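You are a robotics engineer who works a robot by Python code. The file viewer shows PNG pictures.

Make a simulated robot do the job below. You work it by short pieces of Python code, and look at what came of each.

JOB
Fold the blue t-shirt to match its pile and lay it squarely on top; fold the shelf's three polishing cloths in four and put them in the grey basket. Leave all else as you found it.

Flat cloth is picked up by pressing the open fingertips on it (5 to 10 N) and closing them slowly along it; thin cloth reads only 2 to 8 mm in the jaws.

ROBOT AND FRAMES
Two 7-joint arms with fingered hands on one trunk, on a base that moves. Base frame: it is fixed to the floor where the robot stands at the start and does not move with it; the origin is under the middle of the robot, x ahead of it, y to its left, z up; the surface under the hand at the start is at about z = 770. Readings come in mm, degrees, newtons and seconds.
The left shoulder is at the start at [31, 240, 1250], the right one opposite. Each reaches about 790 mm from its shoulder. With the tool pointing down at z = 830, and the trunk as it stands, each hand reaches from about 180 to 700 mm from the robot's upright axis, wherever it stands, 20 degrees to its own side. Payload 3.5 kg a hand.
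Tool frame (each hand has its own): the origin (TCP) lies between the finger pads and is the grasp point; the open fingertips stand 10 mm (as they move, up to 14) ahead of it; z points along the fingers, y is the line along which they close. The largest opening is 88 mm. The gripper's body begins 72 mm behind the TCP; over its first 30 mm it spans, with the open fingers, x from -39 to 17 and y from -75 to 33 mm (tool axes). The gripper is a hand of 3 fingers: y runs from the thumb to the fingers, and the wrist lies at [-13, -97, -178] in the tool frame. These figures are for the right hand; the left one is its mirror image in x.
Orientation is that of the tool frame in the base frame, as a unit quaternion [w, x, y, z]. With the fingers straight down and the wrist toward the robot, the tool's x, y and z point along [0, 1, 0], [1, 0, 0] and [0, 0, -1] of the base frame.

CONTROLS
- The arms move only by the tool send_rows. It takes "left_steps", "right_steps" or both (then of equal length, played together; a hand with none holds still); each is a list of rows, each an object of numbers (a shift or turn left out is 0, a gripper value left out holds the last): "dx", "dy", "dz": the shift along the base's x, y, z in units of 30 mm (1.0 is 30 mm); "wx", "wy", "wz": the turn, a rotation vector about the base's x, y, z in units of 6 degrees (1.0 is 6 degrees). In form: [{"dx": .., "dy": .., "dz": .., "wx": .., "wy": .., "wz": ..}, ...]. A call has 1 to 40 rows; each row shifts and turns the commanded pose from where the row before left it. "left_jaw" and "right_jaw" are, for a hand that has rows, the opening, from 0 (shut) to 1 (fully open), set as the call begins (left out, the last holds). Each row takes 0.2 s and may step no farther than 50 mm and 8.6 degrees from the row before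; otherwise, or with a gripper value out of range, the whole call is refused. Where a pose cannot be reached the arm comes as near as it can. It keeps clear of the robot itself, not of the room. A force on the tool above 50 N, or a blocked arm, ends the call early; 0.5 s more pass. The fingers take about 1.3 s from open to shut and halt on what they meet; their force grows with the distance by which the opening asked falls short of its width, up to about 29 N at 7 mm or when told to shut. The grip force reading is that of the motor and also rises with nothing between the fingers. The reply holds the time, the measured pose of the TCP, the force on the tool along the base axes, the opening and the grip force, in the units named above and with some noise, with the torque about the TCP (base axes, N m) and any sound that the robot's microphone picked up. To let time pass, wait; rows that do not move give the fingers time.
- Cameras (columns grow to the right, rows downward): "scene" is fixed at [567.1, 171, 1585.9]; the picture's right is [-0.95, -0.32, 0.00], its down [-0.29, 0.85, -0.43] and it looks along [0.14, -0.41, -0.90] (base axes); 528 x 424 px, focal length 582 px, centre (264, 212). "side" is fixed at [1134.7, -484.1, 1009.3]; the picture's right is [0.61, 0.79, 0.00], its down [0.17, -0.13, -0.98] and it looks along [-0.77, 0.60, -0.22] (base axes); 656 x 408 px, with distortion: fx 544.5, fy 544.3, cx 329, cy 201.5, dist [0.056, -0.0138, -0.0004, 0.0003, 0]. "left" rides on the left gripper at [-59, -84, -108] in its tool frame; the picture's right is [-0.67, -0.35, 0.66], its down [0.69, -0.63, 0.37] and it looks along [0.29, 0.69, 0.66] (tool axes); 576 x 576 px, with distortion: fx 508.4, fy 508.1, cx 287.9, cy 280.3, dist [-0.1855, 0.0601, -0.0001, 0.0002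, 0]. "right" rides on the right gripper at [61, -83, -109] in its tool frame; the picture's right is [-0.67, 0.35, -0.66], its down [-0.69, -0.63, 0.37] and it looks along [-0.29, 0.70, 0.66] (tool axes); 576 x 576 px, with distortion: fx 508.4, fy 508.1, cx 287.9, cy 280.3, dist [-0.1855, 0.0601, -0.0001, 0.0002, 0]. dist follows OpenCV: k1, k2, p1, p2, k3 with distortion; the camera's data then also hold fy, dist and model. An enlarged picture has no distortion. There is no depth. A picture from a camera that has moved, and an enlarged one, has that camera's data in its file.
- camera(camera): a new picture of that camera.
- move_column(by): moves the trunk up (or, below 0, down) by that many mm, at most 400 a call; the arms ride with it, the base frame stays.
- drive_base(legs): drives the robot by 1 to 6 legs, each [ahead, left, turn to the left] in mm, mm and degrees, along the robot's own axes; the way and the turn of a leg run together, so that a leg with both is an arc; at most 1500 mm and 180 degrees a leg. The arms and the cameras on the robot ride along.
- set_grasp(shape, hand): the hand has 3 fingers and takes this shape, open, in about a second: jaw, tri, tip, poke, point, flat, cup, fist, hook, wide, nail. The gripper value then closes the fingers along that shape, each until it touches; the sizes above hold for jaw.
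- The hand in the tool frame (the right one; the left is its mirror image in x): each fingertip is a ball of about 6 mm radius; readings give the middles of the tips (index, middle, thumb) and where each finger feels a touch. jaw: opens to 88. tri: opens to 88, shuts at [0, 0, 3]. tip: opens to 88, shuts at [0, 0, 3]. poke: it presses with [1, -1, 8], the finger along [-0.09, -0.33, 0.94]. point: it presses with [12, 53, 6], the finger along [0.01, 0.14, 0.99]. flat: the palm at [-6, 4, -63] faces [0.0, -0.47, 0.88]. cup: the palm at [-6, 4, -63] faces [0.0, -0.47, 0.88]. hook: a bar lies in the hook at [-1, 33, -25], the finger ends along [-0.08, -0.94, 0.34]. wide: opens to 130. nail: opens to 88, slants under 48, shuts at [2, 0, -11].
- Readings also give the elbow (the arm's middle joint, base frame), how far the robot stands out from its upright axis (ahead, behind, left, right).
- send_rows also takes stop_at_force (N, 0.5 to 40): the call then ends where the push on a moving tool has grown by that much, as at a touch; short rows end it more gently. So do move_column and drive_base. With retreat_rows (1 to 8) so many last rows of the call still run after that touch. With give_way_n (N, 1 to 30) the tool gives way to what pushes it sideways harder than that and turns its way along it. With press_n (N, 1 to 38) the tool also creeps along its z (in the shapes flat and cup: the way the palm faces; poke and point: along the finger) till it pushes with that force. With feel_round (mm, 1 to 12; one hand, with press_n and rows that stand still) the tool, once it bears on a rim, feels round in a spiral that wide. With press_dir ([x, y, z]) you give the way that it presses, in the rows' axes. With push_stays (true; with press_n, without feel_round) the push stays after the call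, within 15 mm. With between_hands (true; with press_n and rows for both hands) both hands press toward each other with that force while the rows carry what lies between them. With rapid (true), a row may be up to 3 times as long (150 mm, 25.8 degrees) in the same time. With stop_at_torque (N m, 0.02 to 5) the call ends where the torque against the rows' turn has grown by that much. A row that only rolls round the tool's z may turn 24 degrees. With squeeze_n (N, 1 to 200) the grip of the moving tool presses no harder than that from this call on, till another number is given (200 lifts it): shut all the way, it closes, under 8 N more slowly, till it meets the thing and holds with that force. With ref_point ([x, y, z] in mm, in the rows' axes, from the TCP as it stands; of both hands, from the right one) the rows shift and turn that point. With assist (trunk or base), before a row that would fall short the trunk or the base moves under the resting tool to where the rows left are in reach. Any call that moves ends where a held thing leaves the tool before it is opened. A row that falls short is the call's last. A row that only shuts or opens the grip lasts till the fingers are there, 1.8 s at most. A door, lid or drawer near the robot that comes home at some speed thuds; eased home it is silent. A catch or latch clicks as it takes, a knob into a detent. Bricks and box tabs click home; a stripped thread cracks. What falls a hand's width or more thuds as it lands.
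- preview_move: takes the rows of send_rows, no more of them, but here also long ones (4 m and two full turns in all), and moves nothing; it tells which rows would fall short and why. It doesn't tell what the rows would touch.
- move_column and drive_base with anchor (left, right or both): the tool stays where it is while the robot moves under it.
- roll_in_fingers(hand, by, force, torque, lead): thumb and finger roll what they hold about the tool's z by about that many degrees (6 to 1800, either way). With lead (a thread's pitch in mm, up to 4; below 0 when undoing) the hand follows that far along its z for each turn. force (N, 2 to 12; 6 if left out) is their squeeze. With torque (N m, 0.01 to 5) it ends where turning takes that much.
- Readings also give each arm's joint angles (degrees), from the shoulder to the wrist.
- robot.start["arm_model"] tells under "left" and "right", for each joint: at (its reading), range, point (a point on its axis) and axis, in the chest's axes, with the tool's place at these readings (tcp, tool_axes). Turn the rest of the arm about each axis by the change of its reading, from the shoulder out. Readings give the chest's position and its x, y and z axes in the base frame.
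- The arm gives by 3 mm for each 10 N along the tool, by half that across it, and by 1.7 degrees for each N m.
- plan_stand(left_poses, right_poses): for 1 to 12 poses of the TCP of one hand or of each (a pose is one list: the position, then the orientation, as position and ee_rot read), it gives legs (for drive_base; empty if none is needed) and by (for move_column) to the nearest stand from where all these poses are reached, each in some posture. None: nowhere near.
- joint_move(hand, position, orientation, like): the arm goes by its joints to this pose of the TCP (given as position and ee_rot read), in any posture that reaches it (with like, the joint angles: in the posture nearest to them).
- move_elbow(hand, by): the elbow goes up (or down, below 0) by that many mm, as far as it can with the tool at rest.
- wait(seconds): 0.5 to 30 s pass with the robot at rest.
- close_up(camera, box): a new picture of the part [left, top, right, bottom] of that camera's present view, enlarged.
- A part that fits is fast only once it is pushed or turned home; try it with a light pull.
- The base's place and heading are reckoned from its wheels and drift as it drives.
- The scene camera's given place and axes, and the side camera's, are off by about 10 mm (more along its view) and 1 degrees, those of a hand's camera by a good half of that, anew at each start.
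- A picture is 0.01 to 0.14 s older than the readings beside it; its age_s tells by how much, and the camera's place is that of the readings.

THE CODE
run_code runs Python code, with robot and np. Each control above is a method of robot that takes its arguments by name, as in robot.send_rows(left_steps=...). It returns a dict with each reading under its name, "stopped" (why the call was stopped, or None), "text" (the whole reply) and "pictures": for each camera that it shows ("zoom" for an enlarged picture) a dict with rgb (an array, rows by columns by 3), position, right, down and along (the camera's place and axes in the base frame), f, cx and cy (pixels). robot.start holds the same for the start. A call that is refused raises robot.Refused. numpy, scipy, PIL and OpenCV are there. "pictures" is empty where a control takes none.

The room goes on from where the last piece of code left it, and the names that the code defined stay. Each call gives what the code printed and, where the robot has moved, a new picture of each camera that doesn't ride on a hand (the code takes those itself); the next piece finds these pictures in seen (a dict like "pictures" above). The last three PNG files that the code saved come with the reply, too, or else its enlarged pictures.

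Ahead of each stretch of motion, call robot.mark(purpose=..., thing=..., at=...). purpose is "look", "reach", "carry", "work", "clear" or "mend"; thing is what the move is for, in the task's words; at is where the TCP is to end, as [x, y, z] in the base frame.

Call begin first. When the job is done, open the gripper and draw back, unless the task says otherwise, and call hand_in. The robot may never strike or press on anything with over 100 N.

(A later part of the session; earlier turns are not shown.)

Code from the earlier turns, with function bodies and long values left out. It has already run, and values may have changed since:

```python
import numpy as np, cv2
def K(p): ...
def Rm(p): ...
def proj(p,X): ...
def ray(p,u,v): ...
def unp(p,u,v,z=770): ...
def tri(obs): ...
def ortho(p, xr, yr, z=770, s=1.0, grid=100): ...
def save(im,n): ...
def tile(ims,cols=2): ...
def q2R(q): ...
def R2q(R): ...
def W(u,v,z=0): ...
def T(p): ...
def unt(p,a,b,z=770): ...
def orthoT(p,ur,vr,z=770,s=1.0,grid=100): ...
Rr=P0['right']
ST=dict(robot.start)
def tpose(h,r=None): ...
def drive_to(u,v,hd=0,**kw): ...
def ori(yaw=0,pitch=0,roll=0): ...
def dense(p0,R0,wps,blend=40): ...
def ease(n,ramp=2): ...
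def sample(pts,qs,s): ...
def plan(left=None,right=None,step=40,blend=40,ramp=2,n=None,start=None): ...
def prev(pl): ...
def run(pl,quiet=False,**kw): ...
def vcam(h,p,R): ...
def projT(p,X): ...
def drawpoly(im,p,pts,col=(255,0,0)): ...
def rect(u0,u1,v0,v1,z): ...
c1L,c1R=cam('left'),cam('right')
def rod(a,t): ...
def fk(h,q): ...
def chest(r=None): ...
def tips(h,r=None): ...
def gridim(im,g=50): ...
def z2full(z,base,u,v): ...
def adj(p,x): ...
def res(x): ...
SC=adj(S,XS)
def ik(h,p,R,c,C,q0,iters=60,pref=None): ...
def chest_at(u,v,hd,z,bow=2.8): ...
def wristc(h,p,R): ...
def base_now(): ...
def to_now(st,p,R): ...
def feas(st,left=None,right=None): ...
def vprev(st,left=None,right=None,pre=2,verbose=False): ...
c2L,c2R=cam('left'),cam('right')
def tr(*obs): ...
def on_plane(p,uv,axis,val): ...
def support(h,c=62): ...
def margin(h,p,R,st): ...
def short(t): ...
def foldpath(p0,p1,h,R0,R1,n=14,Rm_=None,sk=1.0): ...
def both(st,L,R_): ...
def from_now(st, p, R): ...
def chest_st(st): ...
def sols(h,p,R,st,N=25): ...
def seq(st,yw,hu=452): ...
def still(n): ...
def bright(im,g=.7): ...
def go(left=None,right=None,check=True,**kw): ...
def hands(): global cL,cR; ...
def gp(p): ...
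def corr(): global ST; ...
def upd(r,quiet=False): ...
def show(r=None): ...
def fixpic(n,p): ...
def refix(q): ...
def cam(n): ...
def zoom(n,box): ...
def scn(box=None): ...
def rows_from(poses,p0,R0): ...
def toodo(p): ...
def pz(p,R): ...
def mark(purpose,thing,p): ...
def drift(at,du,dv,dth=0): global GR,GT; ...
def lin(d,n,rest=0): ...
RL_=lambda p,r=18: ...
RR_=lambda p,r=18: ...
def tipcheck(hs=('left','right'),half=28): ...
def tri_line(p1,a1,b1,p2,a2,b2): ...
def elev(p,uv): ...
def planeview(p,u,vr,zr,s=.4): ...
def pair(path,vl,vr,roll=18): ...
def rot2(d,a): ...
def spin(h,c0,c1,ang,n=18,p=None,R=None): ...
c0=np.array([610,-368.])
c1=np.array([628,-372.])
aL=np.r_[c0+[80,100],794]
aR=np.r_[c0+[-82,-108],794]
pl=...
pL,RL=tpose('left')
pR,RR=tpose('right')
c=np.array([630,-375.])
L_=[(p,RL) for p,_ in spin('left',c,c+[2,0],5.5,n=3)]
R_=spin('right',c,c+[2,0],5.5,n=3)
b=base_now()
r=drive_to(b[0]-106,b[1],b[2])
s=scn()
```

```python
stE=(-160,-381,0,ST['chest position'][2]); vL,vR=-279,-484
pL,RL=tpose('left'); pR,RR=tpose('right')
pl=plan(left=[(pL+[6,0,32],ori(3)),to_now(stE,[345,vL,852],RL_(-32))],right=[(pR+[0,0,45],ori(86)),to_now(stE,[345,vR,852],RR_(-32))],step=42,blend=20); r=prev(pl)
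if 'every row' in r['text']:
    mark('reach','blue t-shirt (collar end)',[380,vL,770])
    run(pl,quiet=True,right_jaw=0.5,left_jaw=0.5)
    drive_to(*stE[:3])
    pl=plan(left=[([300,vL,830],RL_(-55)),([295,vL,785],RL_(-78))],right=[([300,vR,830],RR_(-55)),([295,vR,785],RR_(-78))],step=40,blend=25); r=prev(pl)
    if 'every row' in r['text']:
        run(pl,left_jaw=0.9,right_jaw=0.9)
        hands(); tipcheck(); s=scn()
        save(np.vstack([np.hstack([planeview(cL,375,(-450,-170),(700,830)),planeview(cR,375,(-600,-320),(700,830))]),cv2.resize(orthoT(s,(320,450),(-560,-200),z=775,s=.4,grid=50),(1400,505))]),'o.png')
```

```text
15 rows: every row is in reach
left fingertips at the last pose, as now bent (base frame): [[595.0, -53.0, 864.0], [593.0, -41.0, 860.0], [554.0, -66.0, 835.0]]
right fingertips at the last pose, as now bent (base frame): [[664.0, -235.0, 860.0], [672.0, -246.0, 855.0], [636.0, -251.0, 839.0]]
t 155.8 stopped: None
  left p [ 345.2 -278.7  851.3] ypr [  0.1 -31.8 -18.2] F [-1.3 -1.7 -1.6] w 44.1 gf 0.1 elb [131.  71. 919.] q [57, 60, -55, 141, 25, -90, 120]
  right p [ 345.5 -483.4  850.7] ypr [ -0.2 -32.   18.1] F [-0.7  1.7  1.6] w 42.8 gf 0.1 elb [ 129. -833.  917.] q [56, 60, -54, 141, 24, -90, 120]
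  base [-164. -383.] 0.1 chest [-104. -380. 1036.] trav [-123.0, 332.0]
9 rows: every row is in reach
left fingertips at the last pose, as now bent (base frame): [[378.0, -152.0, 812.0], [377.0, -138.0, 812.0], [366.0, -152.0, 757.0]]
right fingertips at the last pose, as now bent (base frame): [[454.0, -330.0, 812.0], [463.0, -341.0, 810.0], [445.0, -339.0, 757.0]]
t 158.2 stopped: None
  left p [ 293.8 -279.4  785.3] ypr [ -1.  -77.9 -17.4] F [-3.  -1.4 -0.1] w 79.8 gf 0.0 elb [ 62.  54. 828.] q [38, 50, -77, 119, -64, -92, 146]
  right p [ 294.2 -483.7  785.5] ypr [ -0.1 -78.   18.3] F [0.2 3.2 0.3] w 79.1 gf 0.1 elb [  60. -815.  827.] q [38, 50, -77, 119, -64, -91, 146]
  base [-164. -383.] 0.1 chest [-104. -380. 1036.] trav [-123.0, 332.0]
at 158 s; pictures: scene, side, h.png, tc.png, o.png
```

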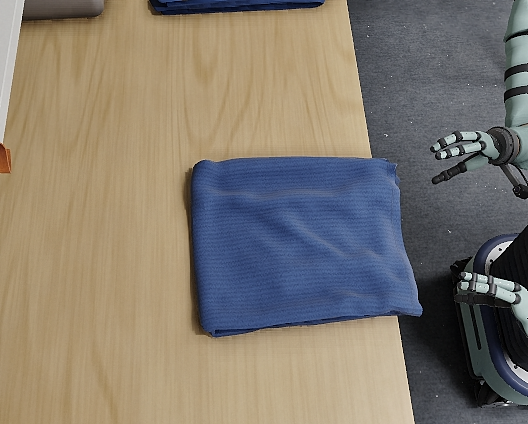

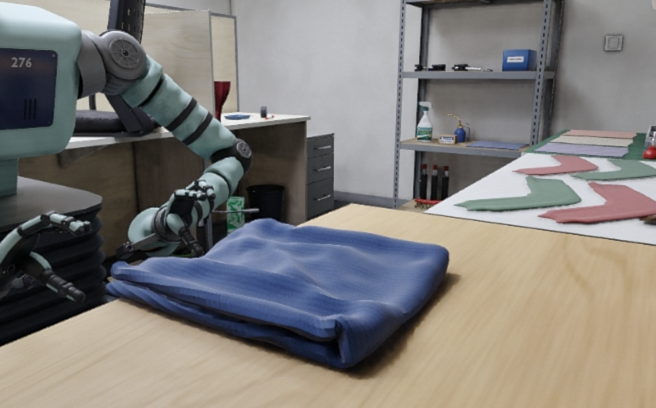

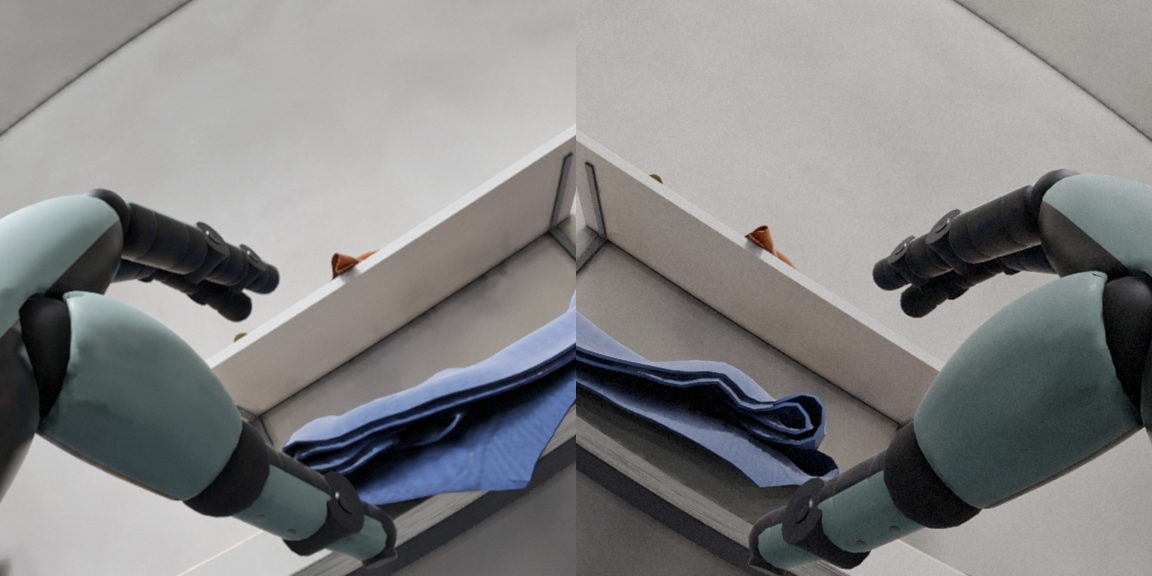

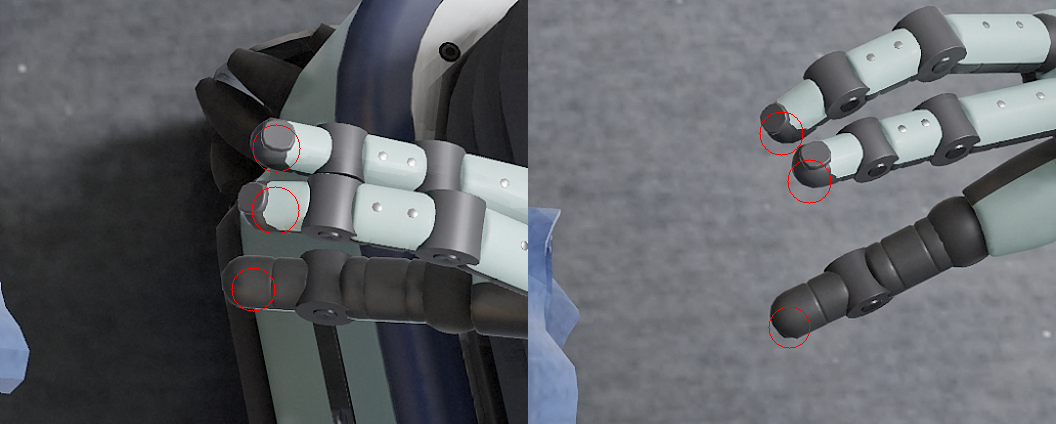

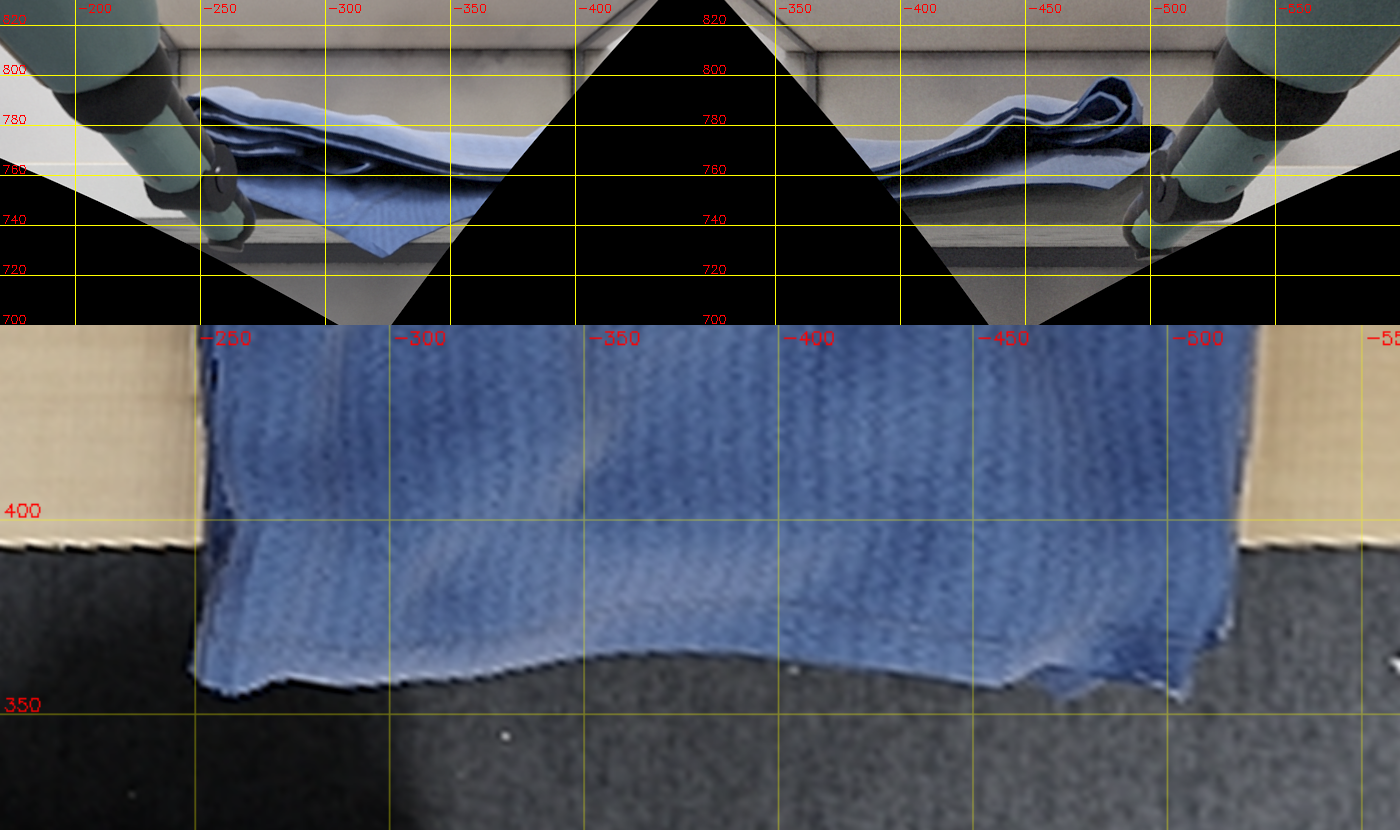

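```python
drift((300,-380),0,-2.5,0)
vL,vR=-273,-483
pl=plan(left=[([320,vL,772],RL_(-86)),([345,vL,770],RL_(-87)),([381,vL,771],RL_(-87))],right=[([320,vR,776],RR_(-86)),([345,vR,775],RR_(-87)),([381,vR,776],RR_(-87))],step=22,blend=10)
r=prev(pl)
if 'every row' in r['text']:
    mark('reach','blue t-shirt (collar end)',[381,vL,780])
    run(pl,left_jaw=1,right_jaw=1,quiet=True)
    print(tips('left').round(0),tips('right').round(0))
    r=upd(robot.send_rows(left_steps=lin([0,0,12],3,4),right_steps=lin([0,0,8],3,4),left_jaw=0,right_jaw=0))
    print(tips('left').round(0),tips('right').round(0))
    hands()
```

```text
7 rows: every row is in reach
left fingertips at the last pose, as now bent (base frame): [[452.0, -111.0, 816.0], [450.0, -97.0, 817.0], [446.0, -109.0, 724.0]]
right fingertips at the last pose, as now bent (base frame): [[530.0, -294.0, 821.0], [539.0, -305.0, 821.0], [527.0, -301.0, 730.0]]
[[ 385. -280.  821.]
 [ 390. -265.  821.]
 [ 381. -274.  721.]] [[ 384. -479.  826.]
 [ 391. -491.  824.]
 [ 379. -483.  726.]]
t 162.0 stopped: None
  left p [ 381.6 -272.9  783.1] ypr [  6.8 -87.1 -24.5] F [-2.  -1.8 -2.3] w 51.5 gf 0.0 elb [101.  23. 829.] q [46, 45, -74, 99, -68, -91, 160]
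  right p [ 381.3 -483.2  783.9] ypr [  1.7 -86.9  16.1] F [-1.   2.5  1.4] w 37.5 gf 0.1 elb [ 104. -785.  827.] q [46, 44, -74, 99, -68, -90, 158]
  base [-164. -385.] 0.1 chest [-104. -383. 1036.] trav [-123.0, 332.0]
[[ 386. -278.  831.]
 [ 388. -265.  806.]
 [ 382. -274.  756.]] [[ 384. -478.  806.]
 [ 389. -490.  808.]
 [ 382. -483.  759.]]
at 162 s; pictures: scene, side, h.png
```

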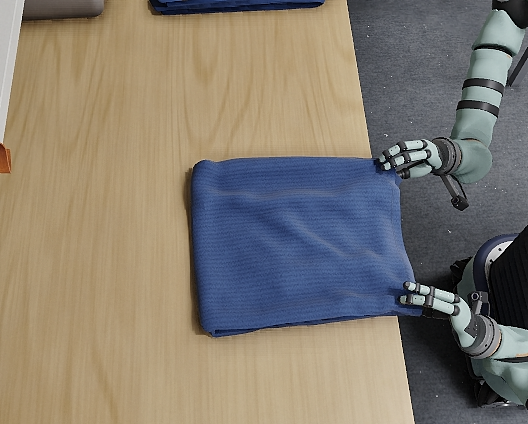

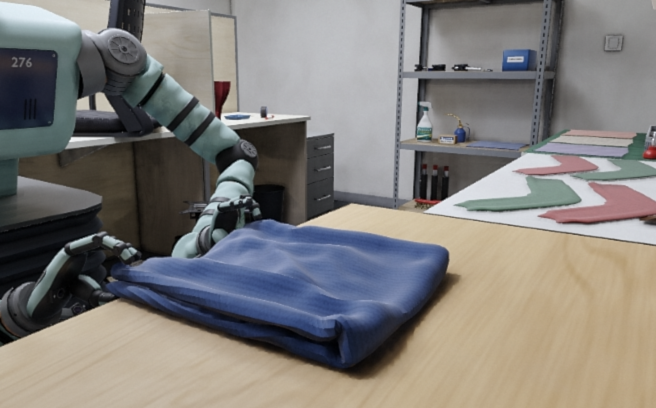

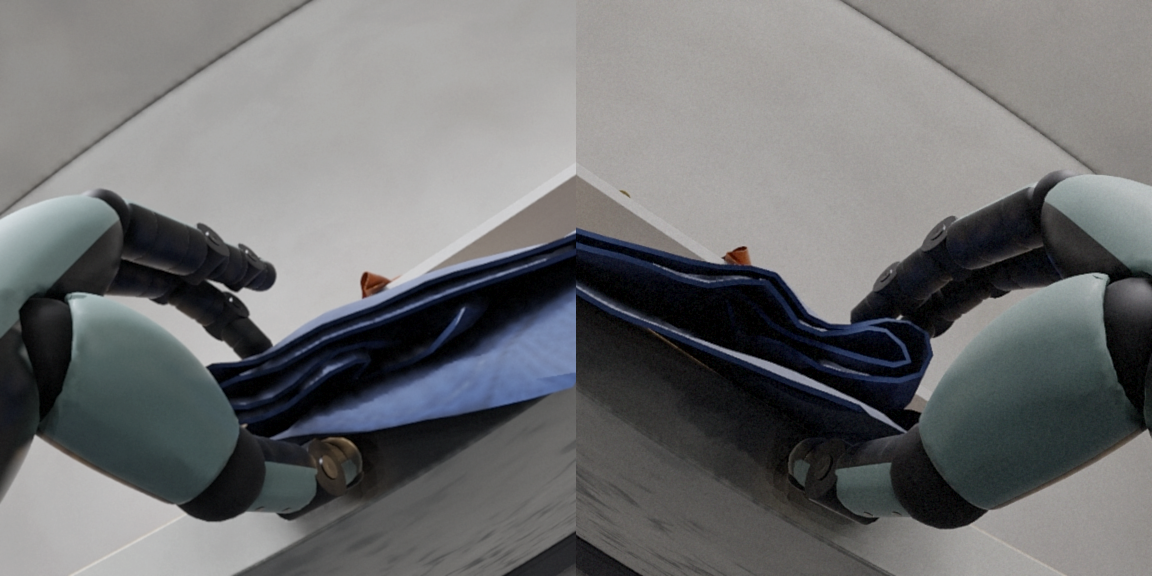

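```python
r=upd(robot.send_rows(left_steps=still(1),right_steps=still(1),left_jaw=0,right_jaw=0))
hands(); print(tips('left').round(0),tips('right').round(0)); print(r['text'])
```

```text
t 165.7 stopped: None
  left p [ 381.7 -273.   782.9] ypr [  5.4 -87.1 -22.9] F [-1.  -2.8  0.1] w 0.0 gf 16.3 elb [101.  23. 829.] q [46, 45, -74, 98, -68, -91, 160]
  right p [ 381.3 -483.2  783.9] ypr [  1.7 -86.9  16.1] F [0.1 3.2 2.6] w 0.0 gf 28.9 elb [ 104. -785.  827.] q [46, 44, -74, 99, -68, -90, 158]
  base [-164. -385.] 0.1 chest [-104. -383. 1036.] trav [-123.0, 332.0]
[[ 386. -276.  809.]
 [ 381. -264.  773.]
 [ 375. -282.  799.]] [[ 383. -476.  787.]
 [ 389. -490.  788.]
 [ 384. -482.  773.]]
time: 165.7
left_position: [446.6, -107.6, 782.9]
left_ee_rot: [0.47, 0.482, 0.54, 0.506]
left_wrist_force: [0.1, -3.0, 0.1]
left_mean force: [-0.98, -2.48, 0.17]
left_torque: [-0.44, -0.01, 0.23]
left_grip_width: 0.0
left_finger_force: 16.3
left_shape: jaw
left_fingertips: [[-1.9, 26.3, 3.7], [8.2, -9.6, -2.8], [-11.2, 16.1, -4.2]]
left_joint angles: [45.8, 45.3, -73.6, 98.5, -68.0, -91.2, 159.5]
left_elbow: [73.0, 56.0, 829.0]
right_position: [528.0, -301.5, 783.9]
right_ee_rot: [0.282, 0.307, 0.657, 0.628]
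right_wrist_force: [-1.1, 3.0, 2.6]
right_mean force: [-1.09, 2.93, 2.32]
right_torque: [0.26, 0.54, -0.3]
right_grip_width: 0.0
right_finger_force: 28.9
right_shape: jaw
right_fingertips: [[6.0, 3.3, 4.0], [-8.8, 4.6, 4.7], [0.5, -10.7, 3.5]]
right_joint angles: [46.2, 44.3, -73.7, 98.7, -67.9, -90.4, 157.9]
right_elbow: [390.0, -687.0, 827.0]
left joints allow a turn about the tool's z of: [280.0, -90.0]
right joints allow a turn about the tool's z of: [90.0, -220.0]
trunk travel left (down, up): [-123.0, 332.0]
robot x, y, heading: [-12.5, -423.7, 23.0]
stands out: [560.0, 260.0, 470.0, 460.0]
chest position: [42.2, -398.0, 1035.8]
chest axes: [[0.8817, 0.3731, -0.2887], [-0.3897, 0.921, 0.0], [0.2659, 0.1125, 0.9574]]
at 166 s; pictures: scene, side, h.png
```

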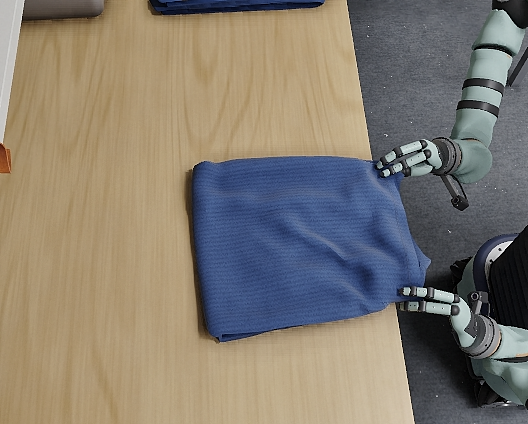

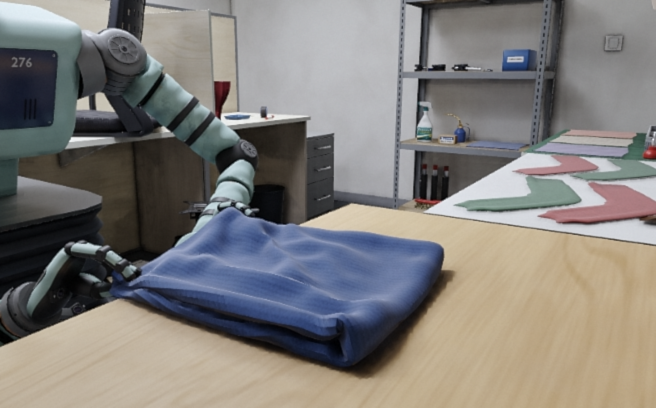

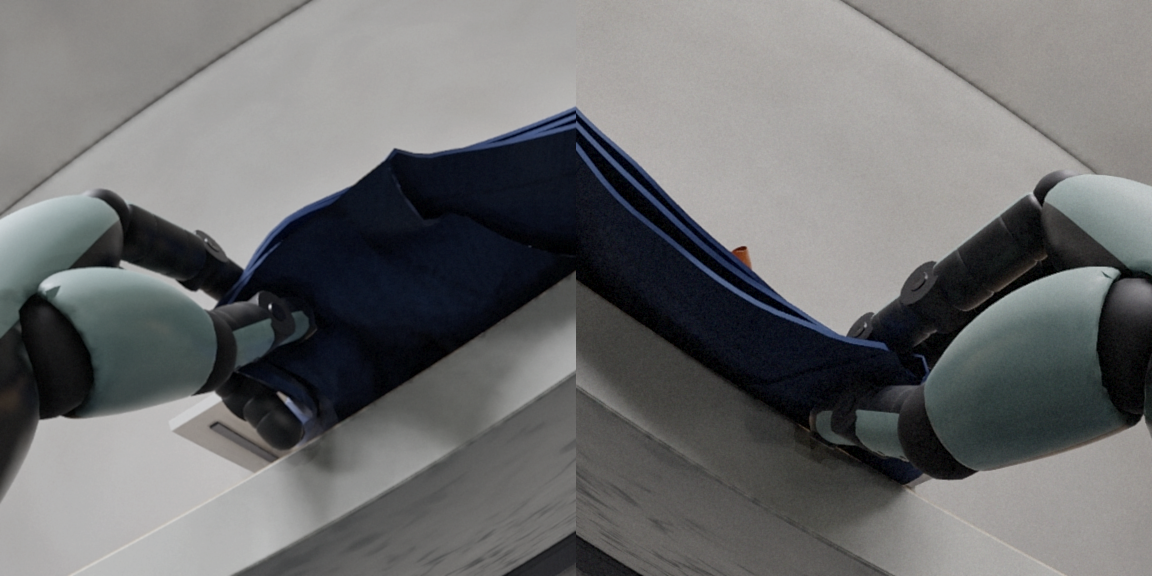

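```python
mark('mend','blue t-shirt (left grip)',[381,vL,780])
r=upd(robot.send_rows(left_steps=still(1),left_jaw=0.55))
hands(); print(ST['left_fingertips'],tips('left').round(0))
save(bright(zoom('left',[200,250,480,530])['rgb'],.55),'z.png')
```

```text
t 167.1 stopped: None
  left p [ 381.5 -272.8  783.1] ypr [  6.9 -87.1 -24.3] F [-2.9 -5.6 -1.4] w 48.9 gf 0.2 elb [101.  23. 829.] q [46, 45, -74, 99, -68, -91, 160]
  right p [ 381.2 -483.2  783.9] ypr [  1.7 -86.9  16.1] F [-0.2  3.3  2.9] w 0.0 gf 28.9 elb [ 104. -785.  827.] q [46, 44, -74, 99, -68, -90, 158]
  base [-164. -385.] 0.1 chest [-104. -383. 1036.] trav [-123.0, 332.0]
[[-4.9, 29.9, 2.9], [9.2, 31.2, 3.6], [0.0, -31.9, 2.3]] [[ 384. -278.  813.]
 [ 389. -265.  814.]
 [ 382. -274.  751.]]
at 168 s; pictures: scene, side, h.png, z.png
```

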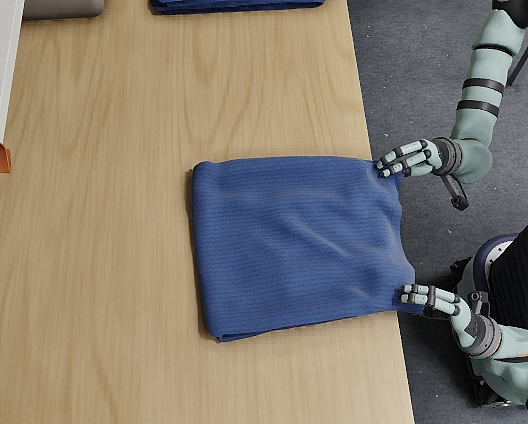

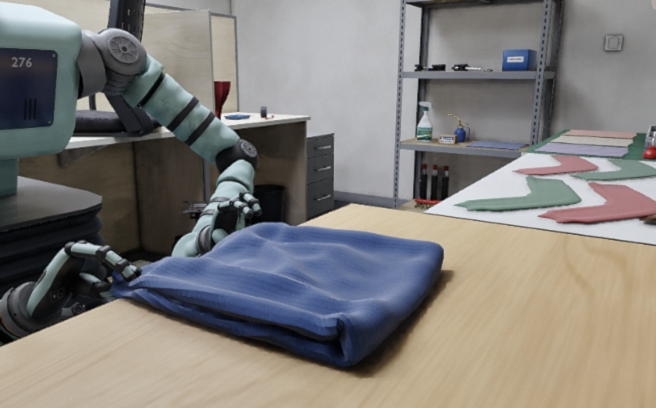

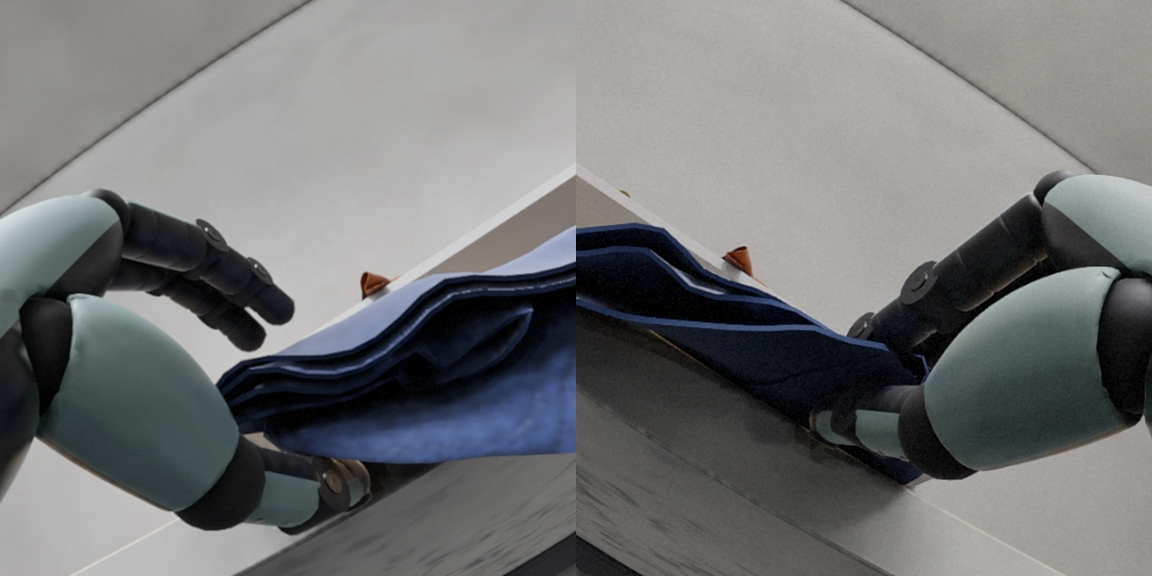

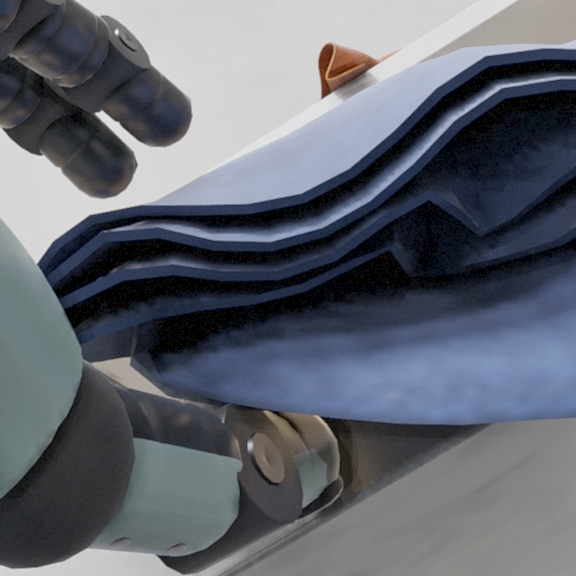

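```python
r=upd(robot.send_rows(left_steps=lin([0,-7,0],1,8),left_jaw=0,squeeze_n=22))
print(ST['left_fingertips'])
if ST['left_grip_width']>10 or ST['left_finger_force']<10:
    r=upd(robot.send_rows(left_steps=still(1),left_jaw=0)); print(ST['left_fingertips'])
hands()
```

```text
t 172.8 stopped: None
  left p [ 380.2 -279.8  783.3] ypr [  5.8 -87.  -23.4] F [-5.3 -2.8  1.1] w 0.0 gf 10.3 elb [102.  20. 827.] q [46, 44, -74, 98, -68, -91, 159]
  right p [ 381.  -483.2  784.1] ypr [  1.6 -86.9  16.1] F [0.2 2.6 2.4] w 0.0 gf 29.1 elb [ 104. -785.  827.] q [46, 44, -74, 99, -68, -90, 158]
  base [-164. -385.] 0.1 chest [-105. -383. 1036.] trav [-123.0, 332.0]
[[-5.9, 4.1, 3.7], [9.0, 4.0, 4.8], [-0.7, -13.3, 4.0]]
at 173 s; pictures: scene, side, h.png
```

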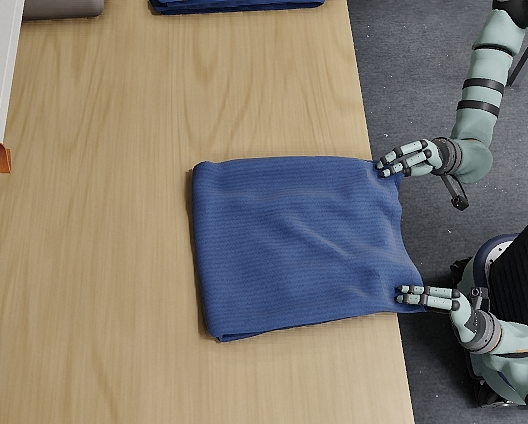

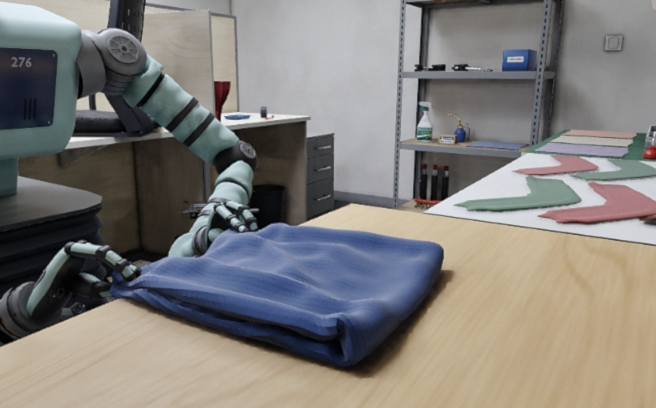

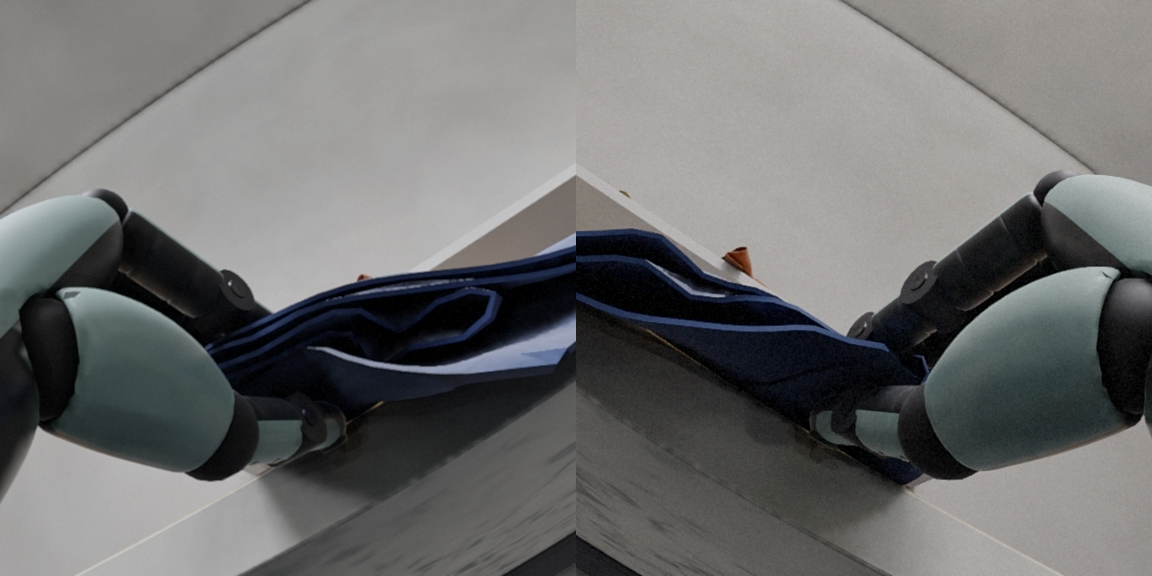

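```python
save(np.hstack([orthoT(c,(100,900),(-1600,-800),z=770,s=1.3,grid=100) for c in (c1R,c2R,Rr)]),'o.png')
print([unt(SC,*uv,0).round(0) for uv in [(512,82),(527,45),(350,0),(527,0)]])
z=scn([440,0,528,100]); save(bright(z['rgb'],.5),'z.png')
```

```text
[array([ -310., -1238.,     0.]), array([ -402., -1394.,     0.]), array([  193., -1646.,     0.]), array([ -455., -1604.,     0.])]
at 176 s; pictures: o.png, z.png
```

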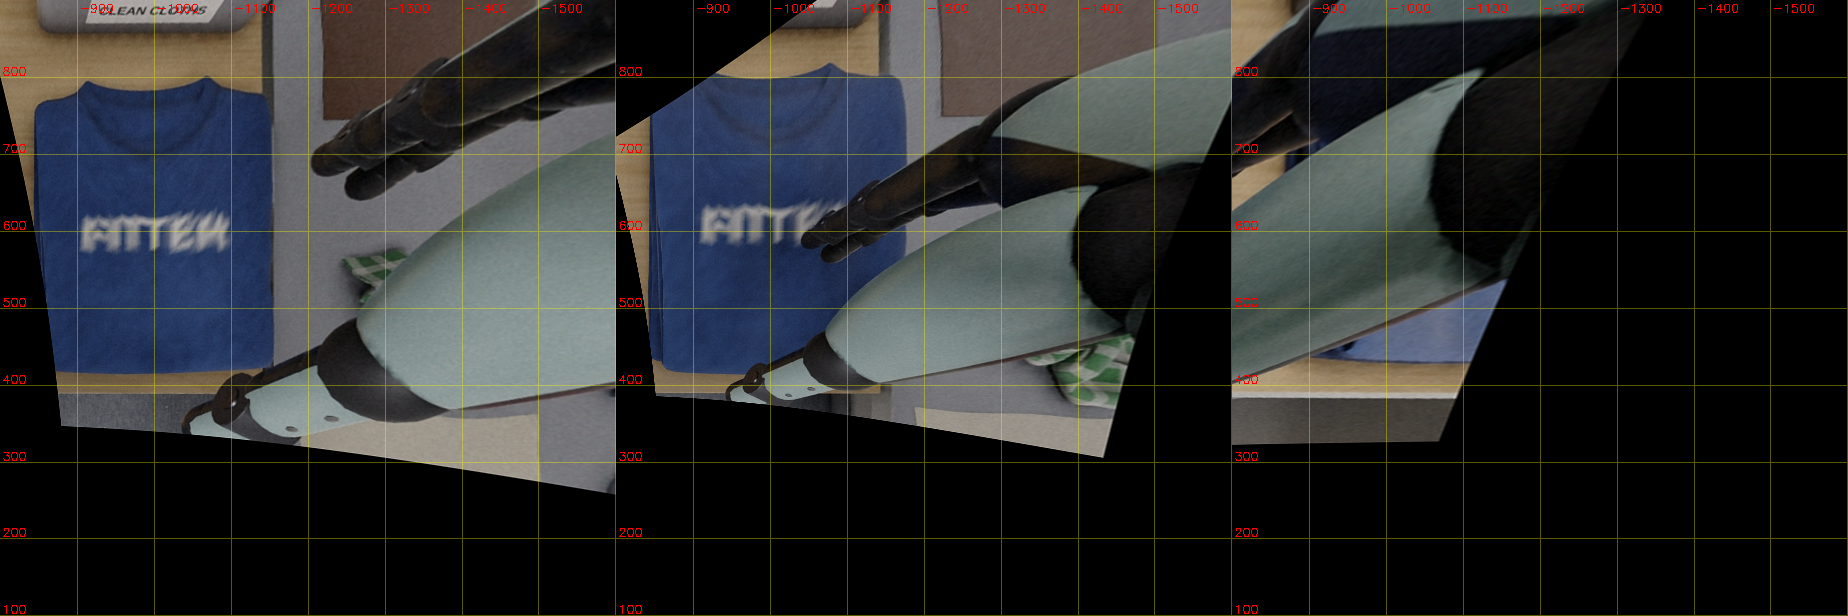

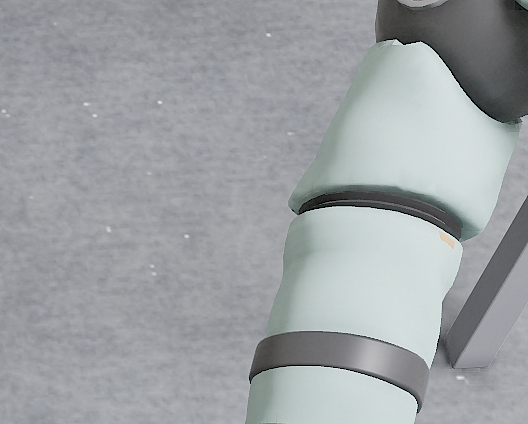

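```python
vc=vcam('left',[294.2,-307.1,782.3],ori(-0.4,-69.8,-17.5)); print('shelf R corner',on_plane(vc,(547,74),0,848).round(0),on_plane(vc,(553,81),0,848).round(0))
vc=vcam('right',[295.2,-503.9,785.2],ori(-0.8,-70,18.8)); print('shelf L corner',on_plane(vc,(588-576,74),0,848).round(0),on_plane(vc,(584-576,81),0,848).round(0))
vL,vR=-279,-484
L_,R_=pair([(377,812,-82),(392,900,-48),(420,1010,-22),(440,1150,-6)],vL,vR)
pl=plan(left=L_,right=R_,step=30,blend=30); r=prev(pl)
stF=(120,-925,0,ST['chest position'][2]); n0=base_now()
pc=-988; hw=102.5
lay=[(470,1150,0),(445,1105,0),(500,1055,4),(570,990,12),(640,920,24),(700,862,34),(722,838,40)]
L2,R2=pair(lay,pc+hw,pc-hw)
print(vprev(stF,left=[from_now(stF,*L_[1]),from_now(stF,*L_[-1])]+L2,right=[from_now(stF,*R_[1]),from_now(stF,*R_[-1])]+R2))
for ub in (-40,20): 
    st=(ub,-925,0,stF[3]); print(ub,vprev(st,left=[from_now(st,*L_[1]),from_now(st,*L_[-1])]+L2,right=[from_now(st,*R_[1]),from_now(st,*R_[-1])]+R2))
```

```text
shelf R corner [ 848. -804. 1111.] [ 848. -802. 1094.]
shelf L corner [ 848.   17. 1105.] [ 848.   12. 1091.]
19 rows: every row is in reach
left fingertips at the last pose, as now bent (base frame): [[509.0, -95.0, 1148.0], [505.0, -84.0, 1144.0], [494.0, -97.0, 1145.0]]
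right fingertips at the last pose, as now bent (base frame): [[582.0, -272.0, 1148.0], [590.0, -284.0, 1143.0], [572.0, -283.0, 1145.0]]
left hand would fall short: row 4 (row 4: the arm would meet the robot's body; short by 29.0 mm and 0.0 degrees; another posture of the arm reaches the last pose; with assist the robot looks for a place from which the rows are in reach)
-40 left hand would fall short: row 8, 9 (row 8: the arm is stretched; short by 51.0 mm and 6.0 degrees; no clear posture reaches the last pose from here; it does with the base 200.0 mm ahead and 0.0 to the left; with assist the robot looks for a place from which the rows are in reach) right hand would fall short: row 8, 9 (row 8: the arm is stretched; short by 38.0 mm and 5.0 degrees; no clear posture reaches the last pose from here; it does with the base 200.0 mm ahead and 0.0 to the left; with assist the robot looks for a place from which the rows are in reach)
20 left hand would fall short: row 9 (row 9: the arm is stretched; short by 30.0 mm and 5.0 degrees; the last pose is in reach with the trunk moved by -100.0 mm; with assist the robot looks for a place from which the rows are in reach) right hand would fall short: row 9 (row 9: the arm is stretched; short by 18.0 mm and 3.0 degrees; the last pose is in reach with the trunk moved by -50.0 mm; with assist the robot looks for a place from which the rows are in reach)
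at 179 s; pictures: scene, side
```

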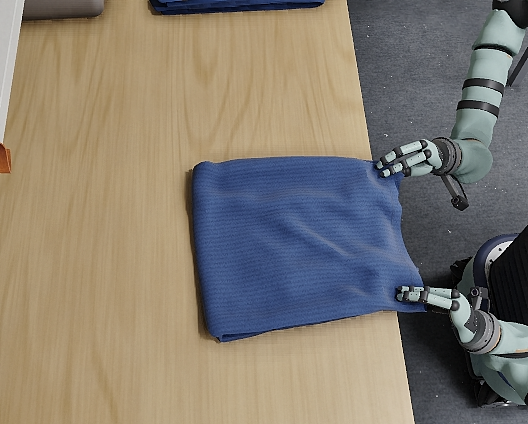

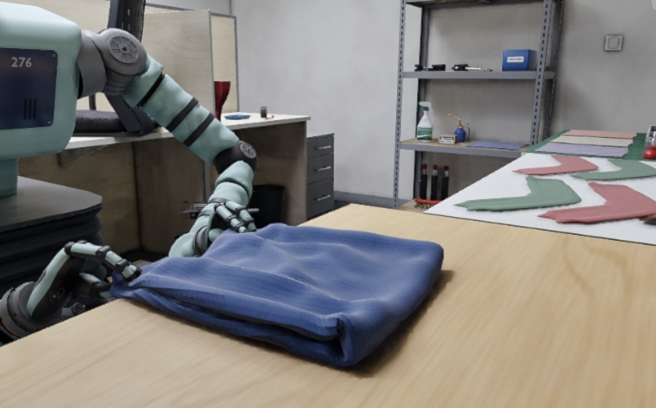

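```python
L_,R_=pair([(377,812,-82),(395,900,-48),(425,1010,-22),(425,1120,-6),(330,1158,6),(275,1158,12)],vL,vR)
lay=[(450,1140,16),(440,1108,18),(500,1058,20),(570,992,24),(640,922,30),(700,864,36),(722,838,40),(765,845,32)]
L2,R2=pair(lay,pc+hw,pc-hw)
for ub,vb in ((80,-930),(95,-930),(110,-930)): 
    st=(ub,vb,0,stF[3]); print(ub,vprev(st,left=[from_now(st,*x) for x in L_[1:]]+L2,right=[from_now(st,*x) for x in R_[1:]]+R2))
pl=plan(left=L_,right=R_,step=28,blend=40,ramp=3); r=prev(pl)
if 'every row' in r['text']:
    mark('carry','blue t-shirt',[722,pc,838])
    run(pl,left_jaw=0,right_jaw=0,squeeze_n=25); hands(); print(ST['left_fingertips'],ST['right_fingertips'])
```

```text
80 every row is in reach
95 every row is in reach
110 every row is in reach
26 rows: every row is in reach
left fingertips at the last pose, as now bent (base frame): [[356.0, -159.0, 1155.0], [351.0, -149.0, 1152.0], [341.0, -161.0, 1157.0]]
right fingertips at the last pose, as now bent (base frame): [[429.0, -336.0, 1156.0], [435.0, -349.0, 1150.0], [419.0, -347.0, 1157.0]]
t 188.5 stopped: None
  left p [ 276.1 -278.5 1158.2] ypr [ -0.3  12.  -18.1] F [ 0.6 -1.9 -1.7] w 0.0 gf 11.1 elb [ 142.   31. 1203.] q [130, 72, -58, 108, 148, -116, 119]
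  right p [ 275.  -483.4 1157.9] ypr [-0.3 11.8 18.3] F [-1.6 -0.1 -1.3] w 0.0 gf 24.7 elb [ 145. -794. 1202.] q [130, 72, -57, 108, 148, -116, 121]
  base [-164. -385.] 0.1 chest [-104. -383. 1036.] trav [-123.0, 332.0]
[[-5.9, 1.7, 3.2], [10.6, 2.2, 4.7], [1.0, -12.5, 4.7]] [[7.1, -0.2, 3.3], [-10.0, 1.7, 4.2], [0.1, -11.8, 3.5]]
at 189 s; pictures: scene, side, h.png
```

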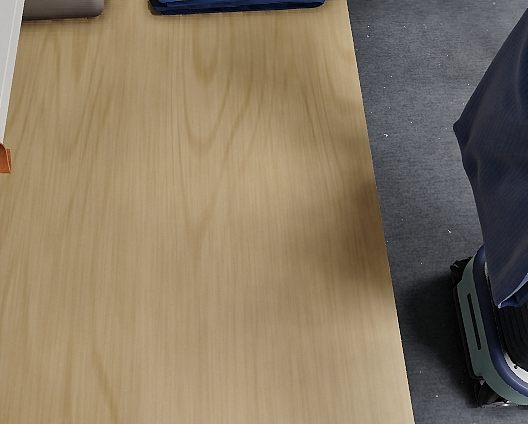

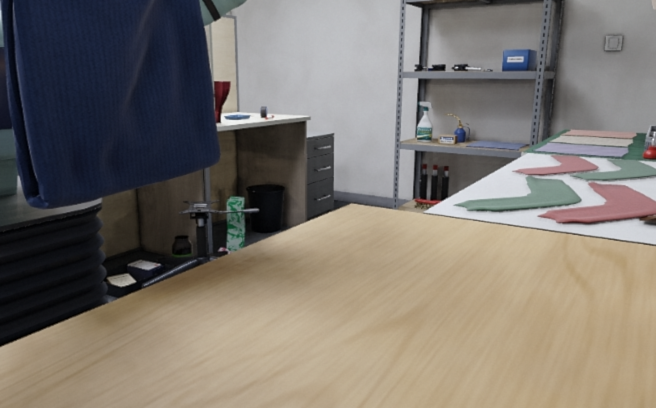

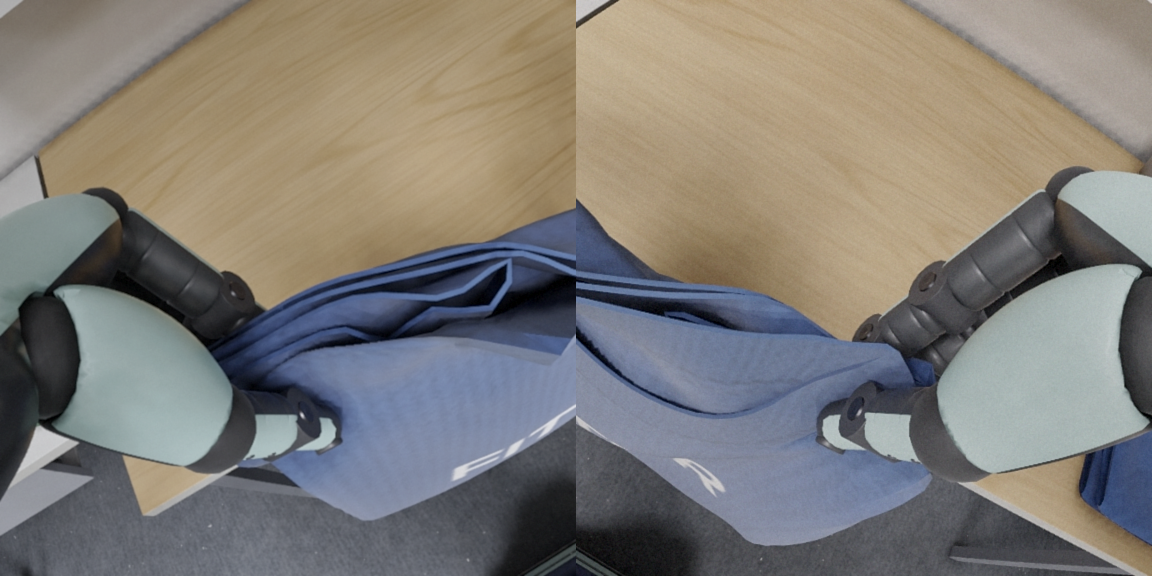

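```python
sd=cam('side'); s=scn()
print(tr((sd,35,207),(s,456,130)),tr((sd,218,160),(s,499,306)))
mark('carry','blue t-shirt',[722,pc,838])
r=drive_to(98,-925,0)
hands(); s=scn()
save(np.hstack([orthoT(c,(350,950),(-1250,-700),z=805,s=.9,grid=50) for c in (cL,cR)]),'o.png')
```

```text
(array([ 277.3, -511.4,  863.7]), array([5.3, 5.3])) (array([ 290.7, -225.9,  886.7]), array([1., 1.]))
t 194.8 stopped: None
  left p [ 543.3 -826.4 1158.3] ypr [  0.3  12.  -18.1] F [ 2.4 -1.6 -1.7] w 0.0 gf 10.9 elb [ 407. -518. 1203.] q [130, 72, -58, 108, 148, -116, 119]
  right p [  544.6 -1030.9  1158.6] ypr [ 0.3 11.9 18.2] F [-1.5  1.1  0.5] w 0.0 gf 24.8 elb [  418. -1343.  1203.] q [130, 72, -57, 108, 148, -116, 121]
  base [ 104. -934.] 0.7 chest [ 165. -934. 1036.] trav [-123.0, 331.0]
at 195 s; pictures: scene, side, h.png, o.png
```

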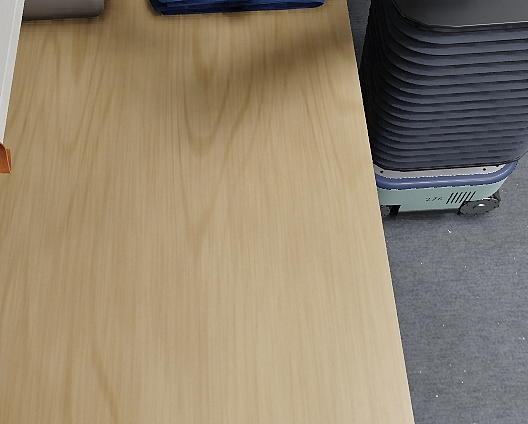

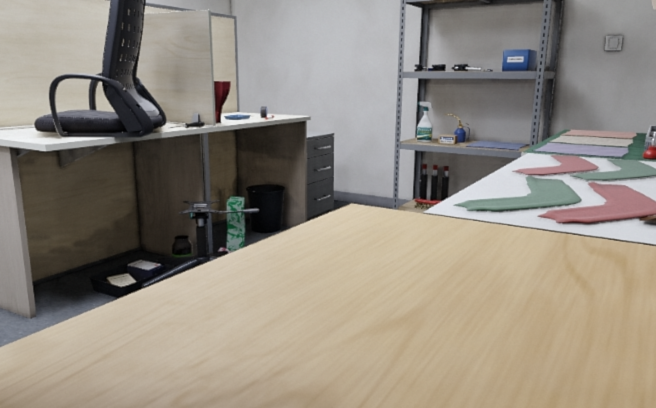

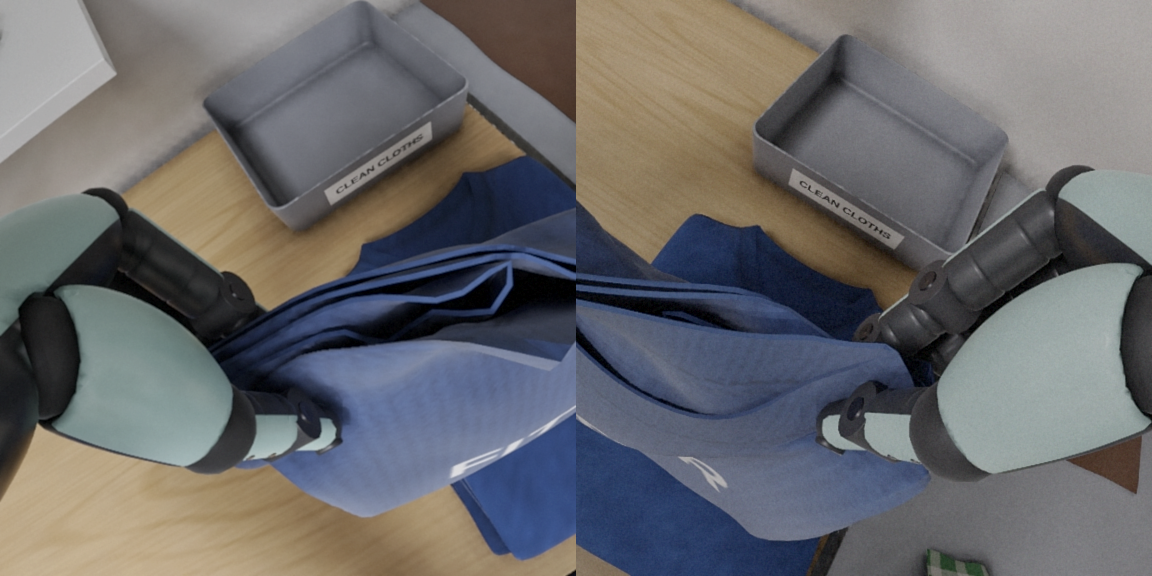

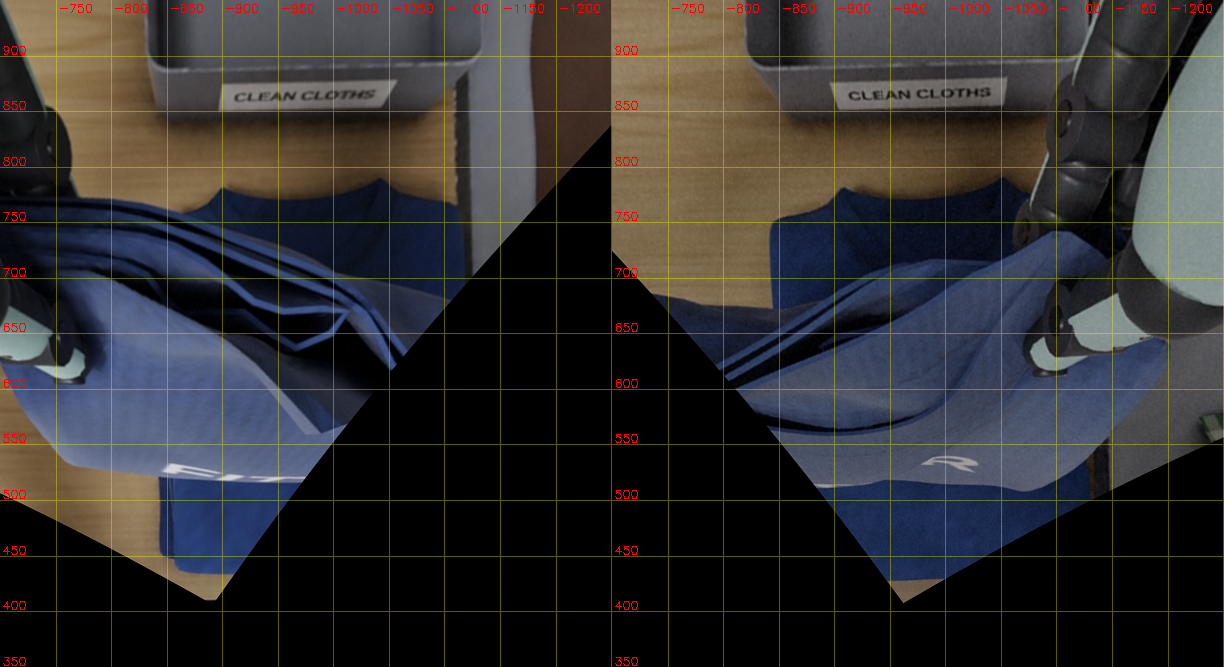

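```python
print('neck',tr((cL,361,244),(cR,181,226)),tr((cL,463,171),(cR,297,289)))
drift((700,-980),-12,-3,0); cL=refix(cL); cR=refix(cR)
for n,a,b in (('FL',(278,211),(179,128)),('BL',(203,103),(268,35)),('BR',(360,1),(432,136)),('FR',(467,85),(379,257)),('floor BR',(369,44),(398,168)),('label TL',(324,192),(217,168)),('label TR',(431,121),(329,235))): print(n,tr((cL,*a),(cR,*b)))
print('shelf corner',unt(cL,112,68,1110).round(0))
print([on_plane(SC,uv,0,283).round(0) for uv in ((456,130),(499,306))])
cB=(cL,cR)
show()
```

```text
neck (array([ 796.4, -901.3,  778.8]), array([1.2, 1.2])) (array([  816.4, -1058.1,   765.6]), array([0.4, 0.4]))
FL (array([ 849.6, -843.2,  841.2]), array([4.1, 4.1]))
BL (array([1097.4, -834. ,  836. ]), array([1.2, 1.2]))
BR (array([ 1126. , -1117.8,   822.9]), array([2.8, 2.8]))
FR (array([  877. , -1124.7,   814.8]), array([0.7, 0.7]))
floor BR (array([ 1108.4, -1106.5,   751.8]), array([0.3, 0.3]))
label TL (array([ 855.2, -901.2,  813.8]), array([1.5, 1.5]))
label TR (array([  859.7, -1057.1,   815.7]), array([2.3, 2.3]))
shelf corner [ 818. -803. 1110.]
[array([ 283., -504.,  868.]), array([ 283., -231.,  871.])]
t 194.8 stopped: None
  left p [ 531.3 -829.4 1158.3] ypr [  0.3  12.  -18.1] F [ 2.4 -1.6 -1.7] w 0.0 gf 10.9 elb [ 395. -521. 1203.] q [130, 72, -58, 108, 148, -116, 119]
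  right p [  532.6 -1033.9  1158.6] ypr [ 0.3 11.9 18.2] F [-1.5  1.1  0.5] w 0.0 gf 24.8 elb [  406. -1346.  1203.] q [130, 72, -57, 108, 148, -116, 121]
  base [  92. -937.] 0.7 chest [ 153. -937. 1036.] trav [-123.0, 331.0]
at 195 s; pictures: none, as the robot has not moved
```

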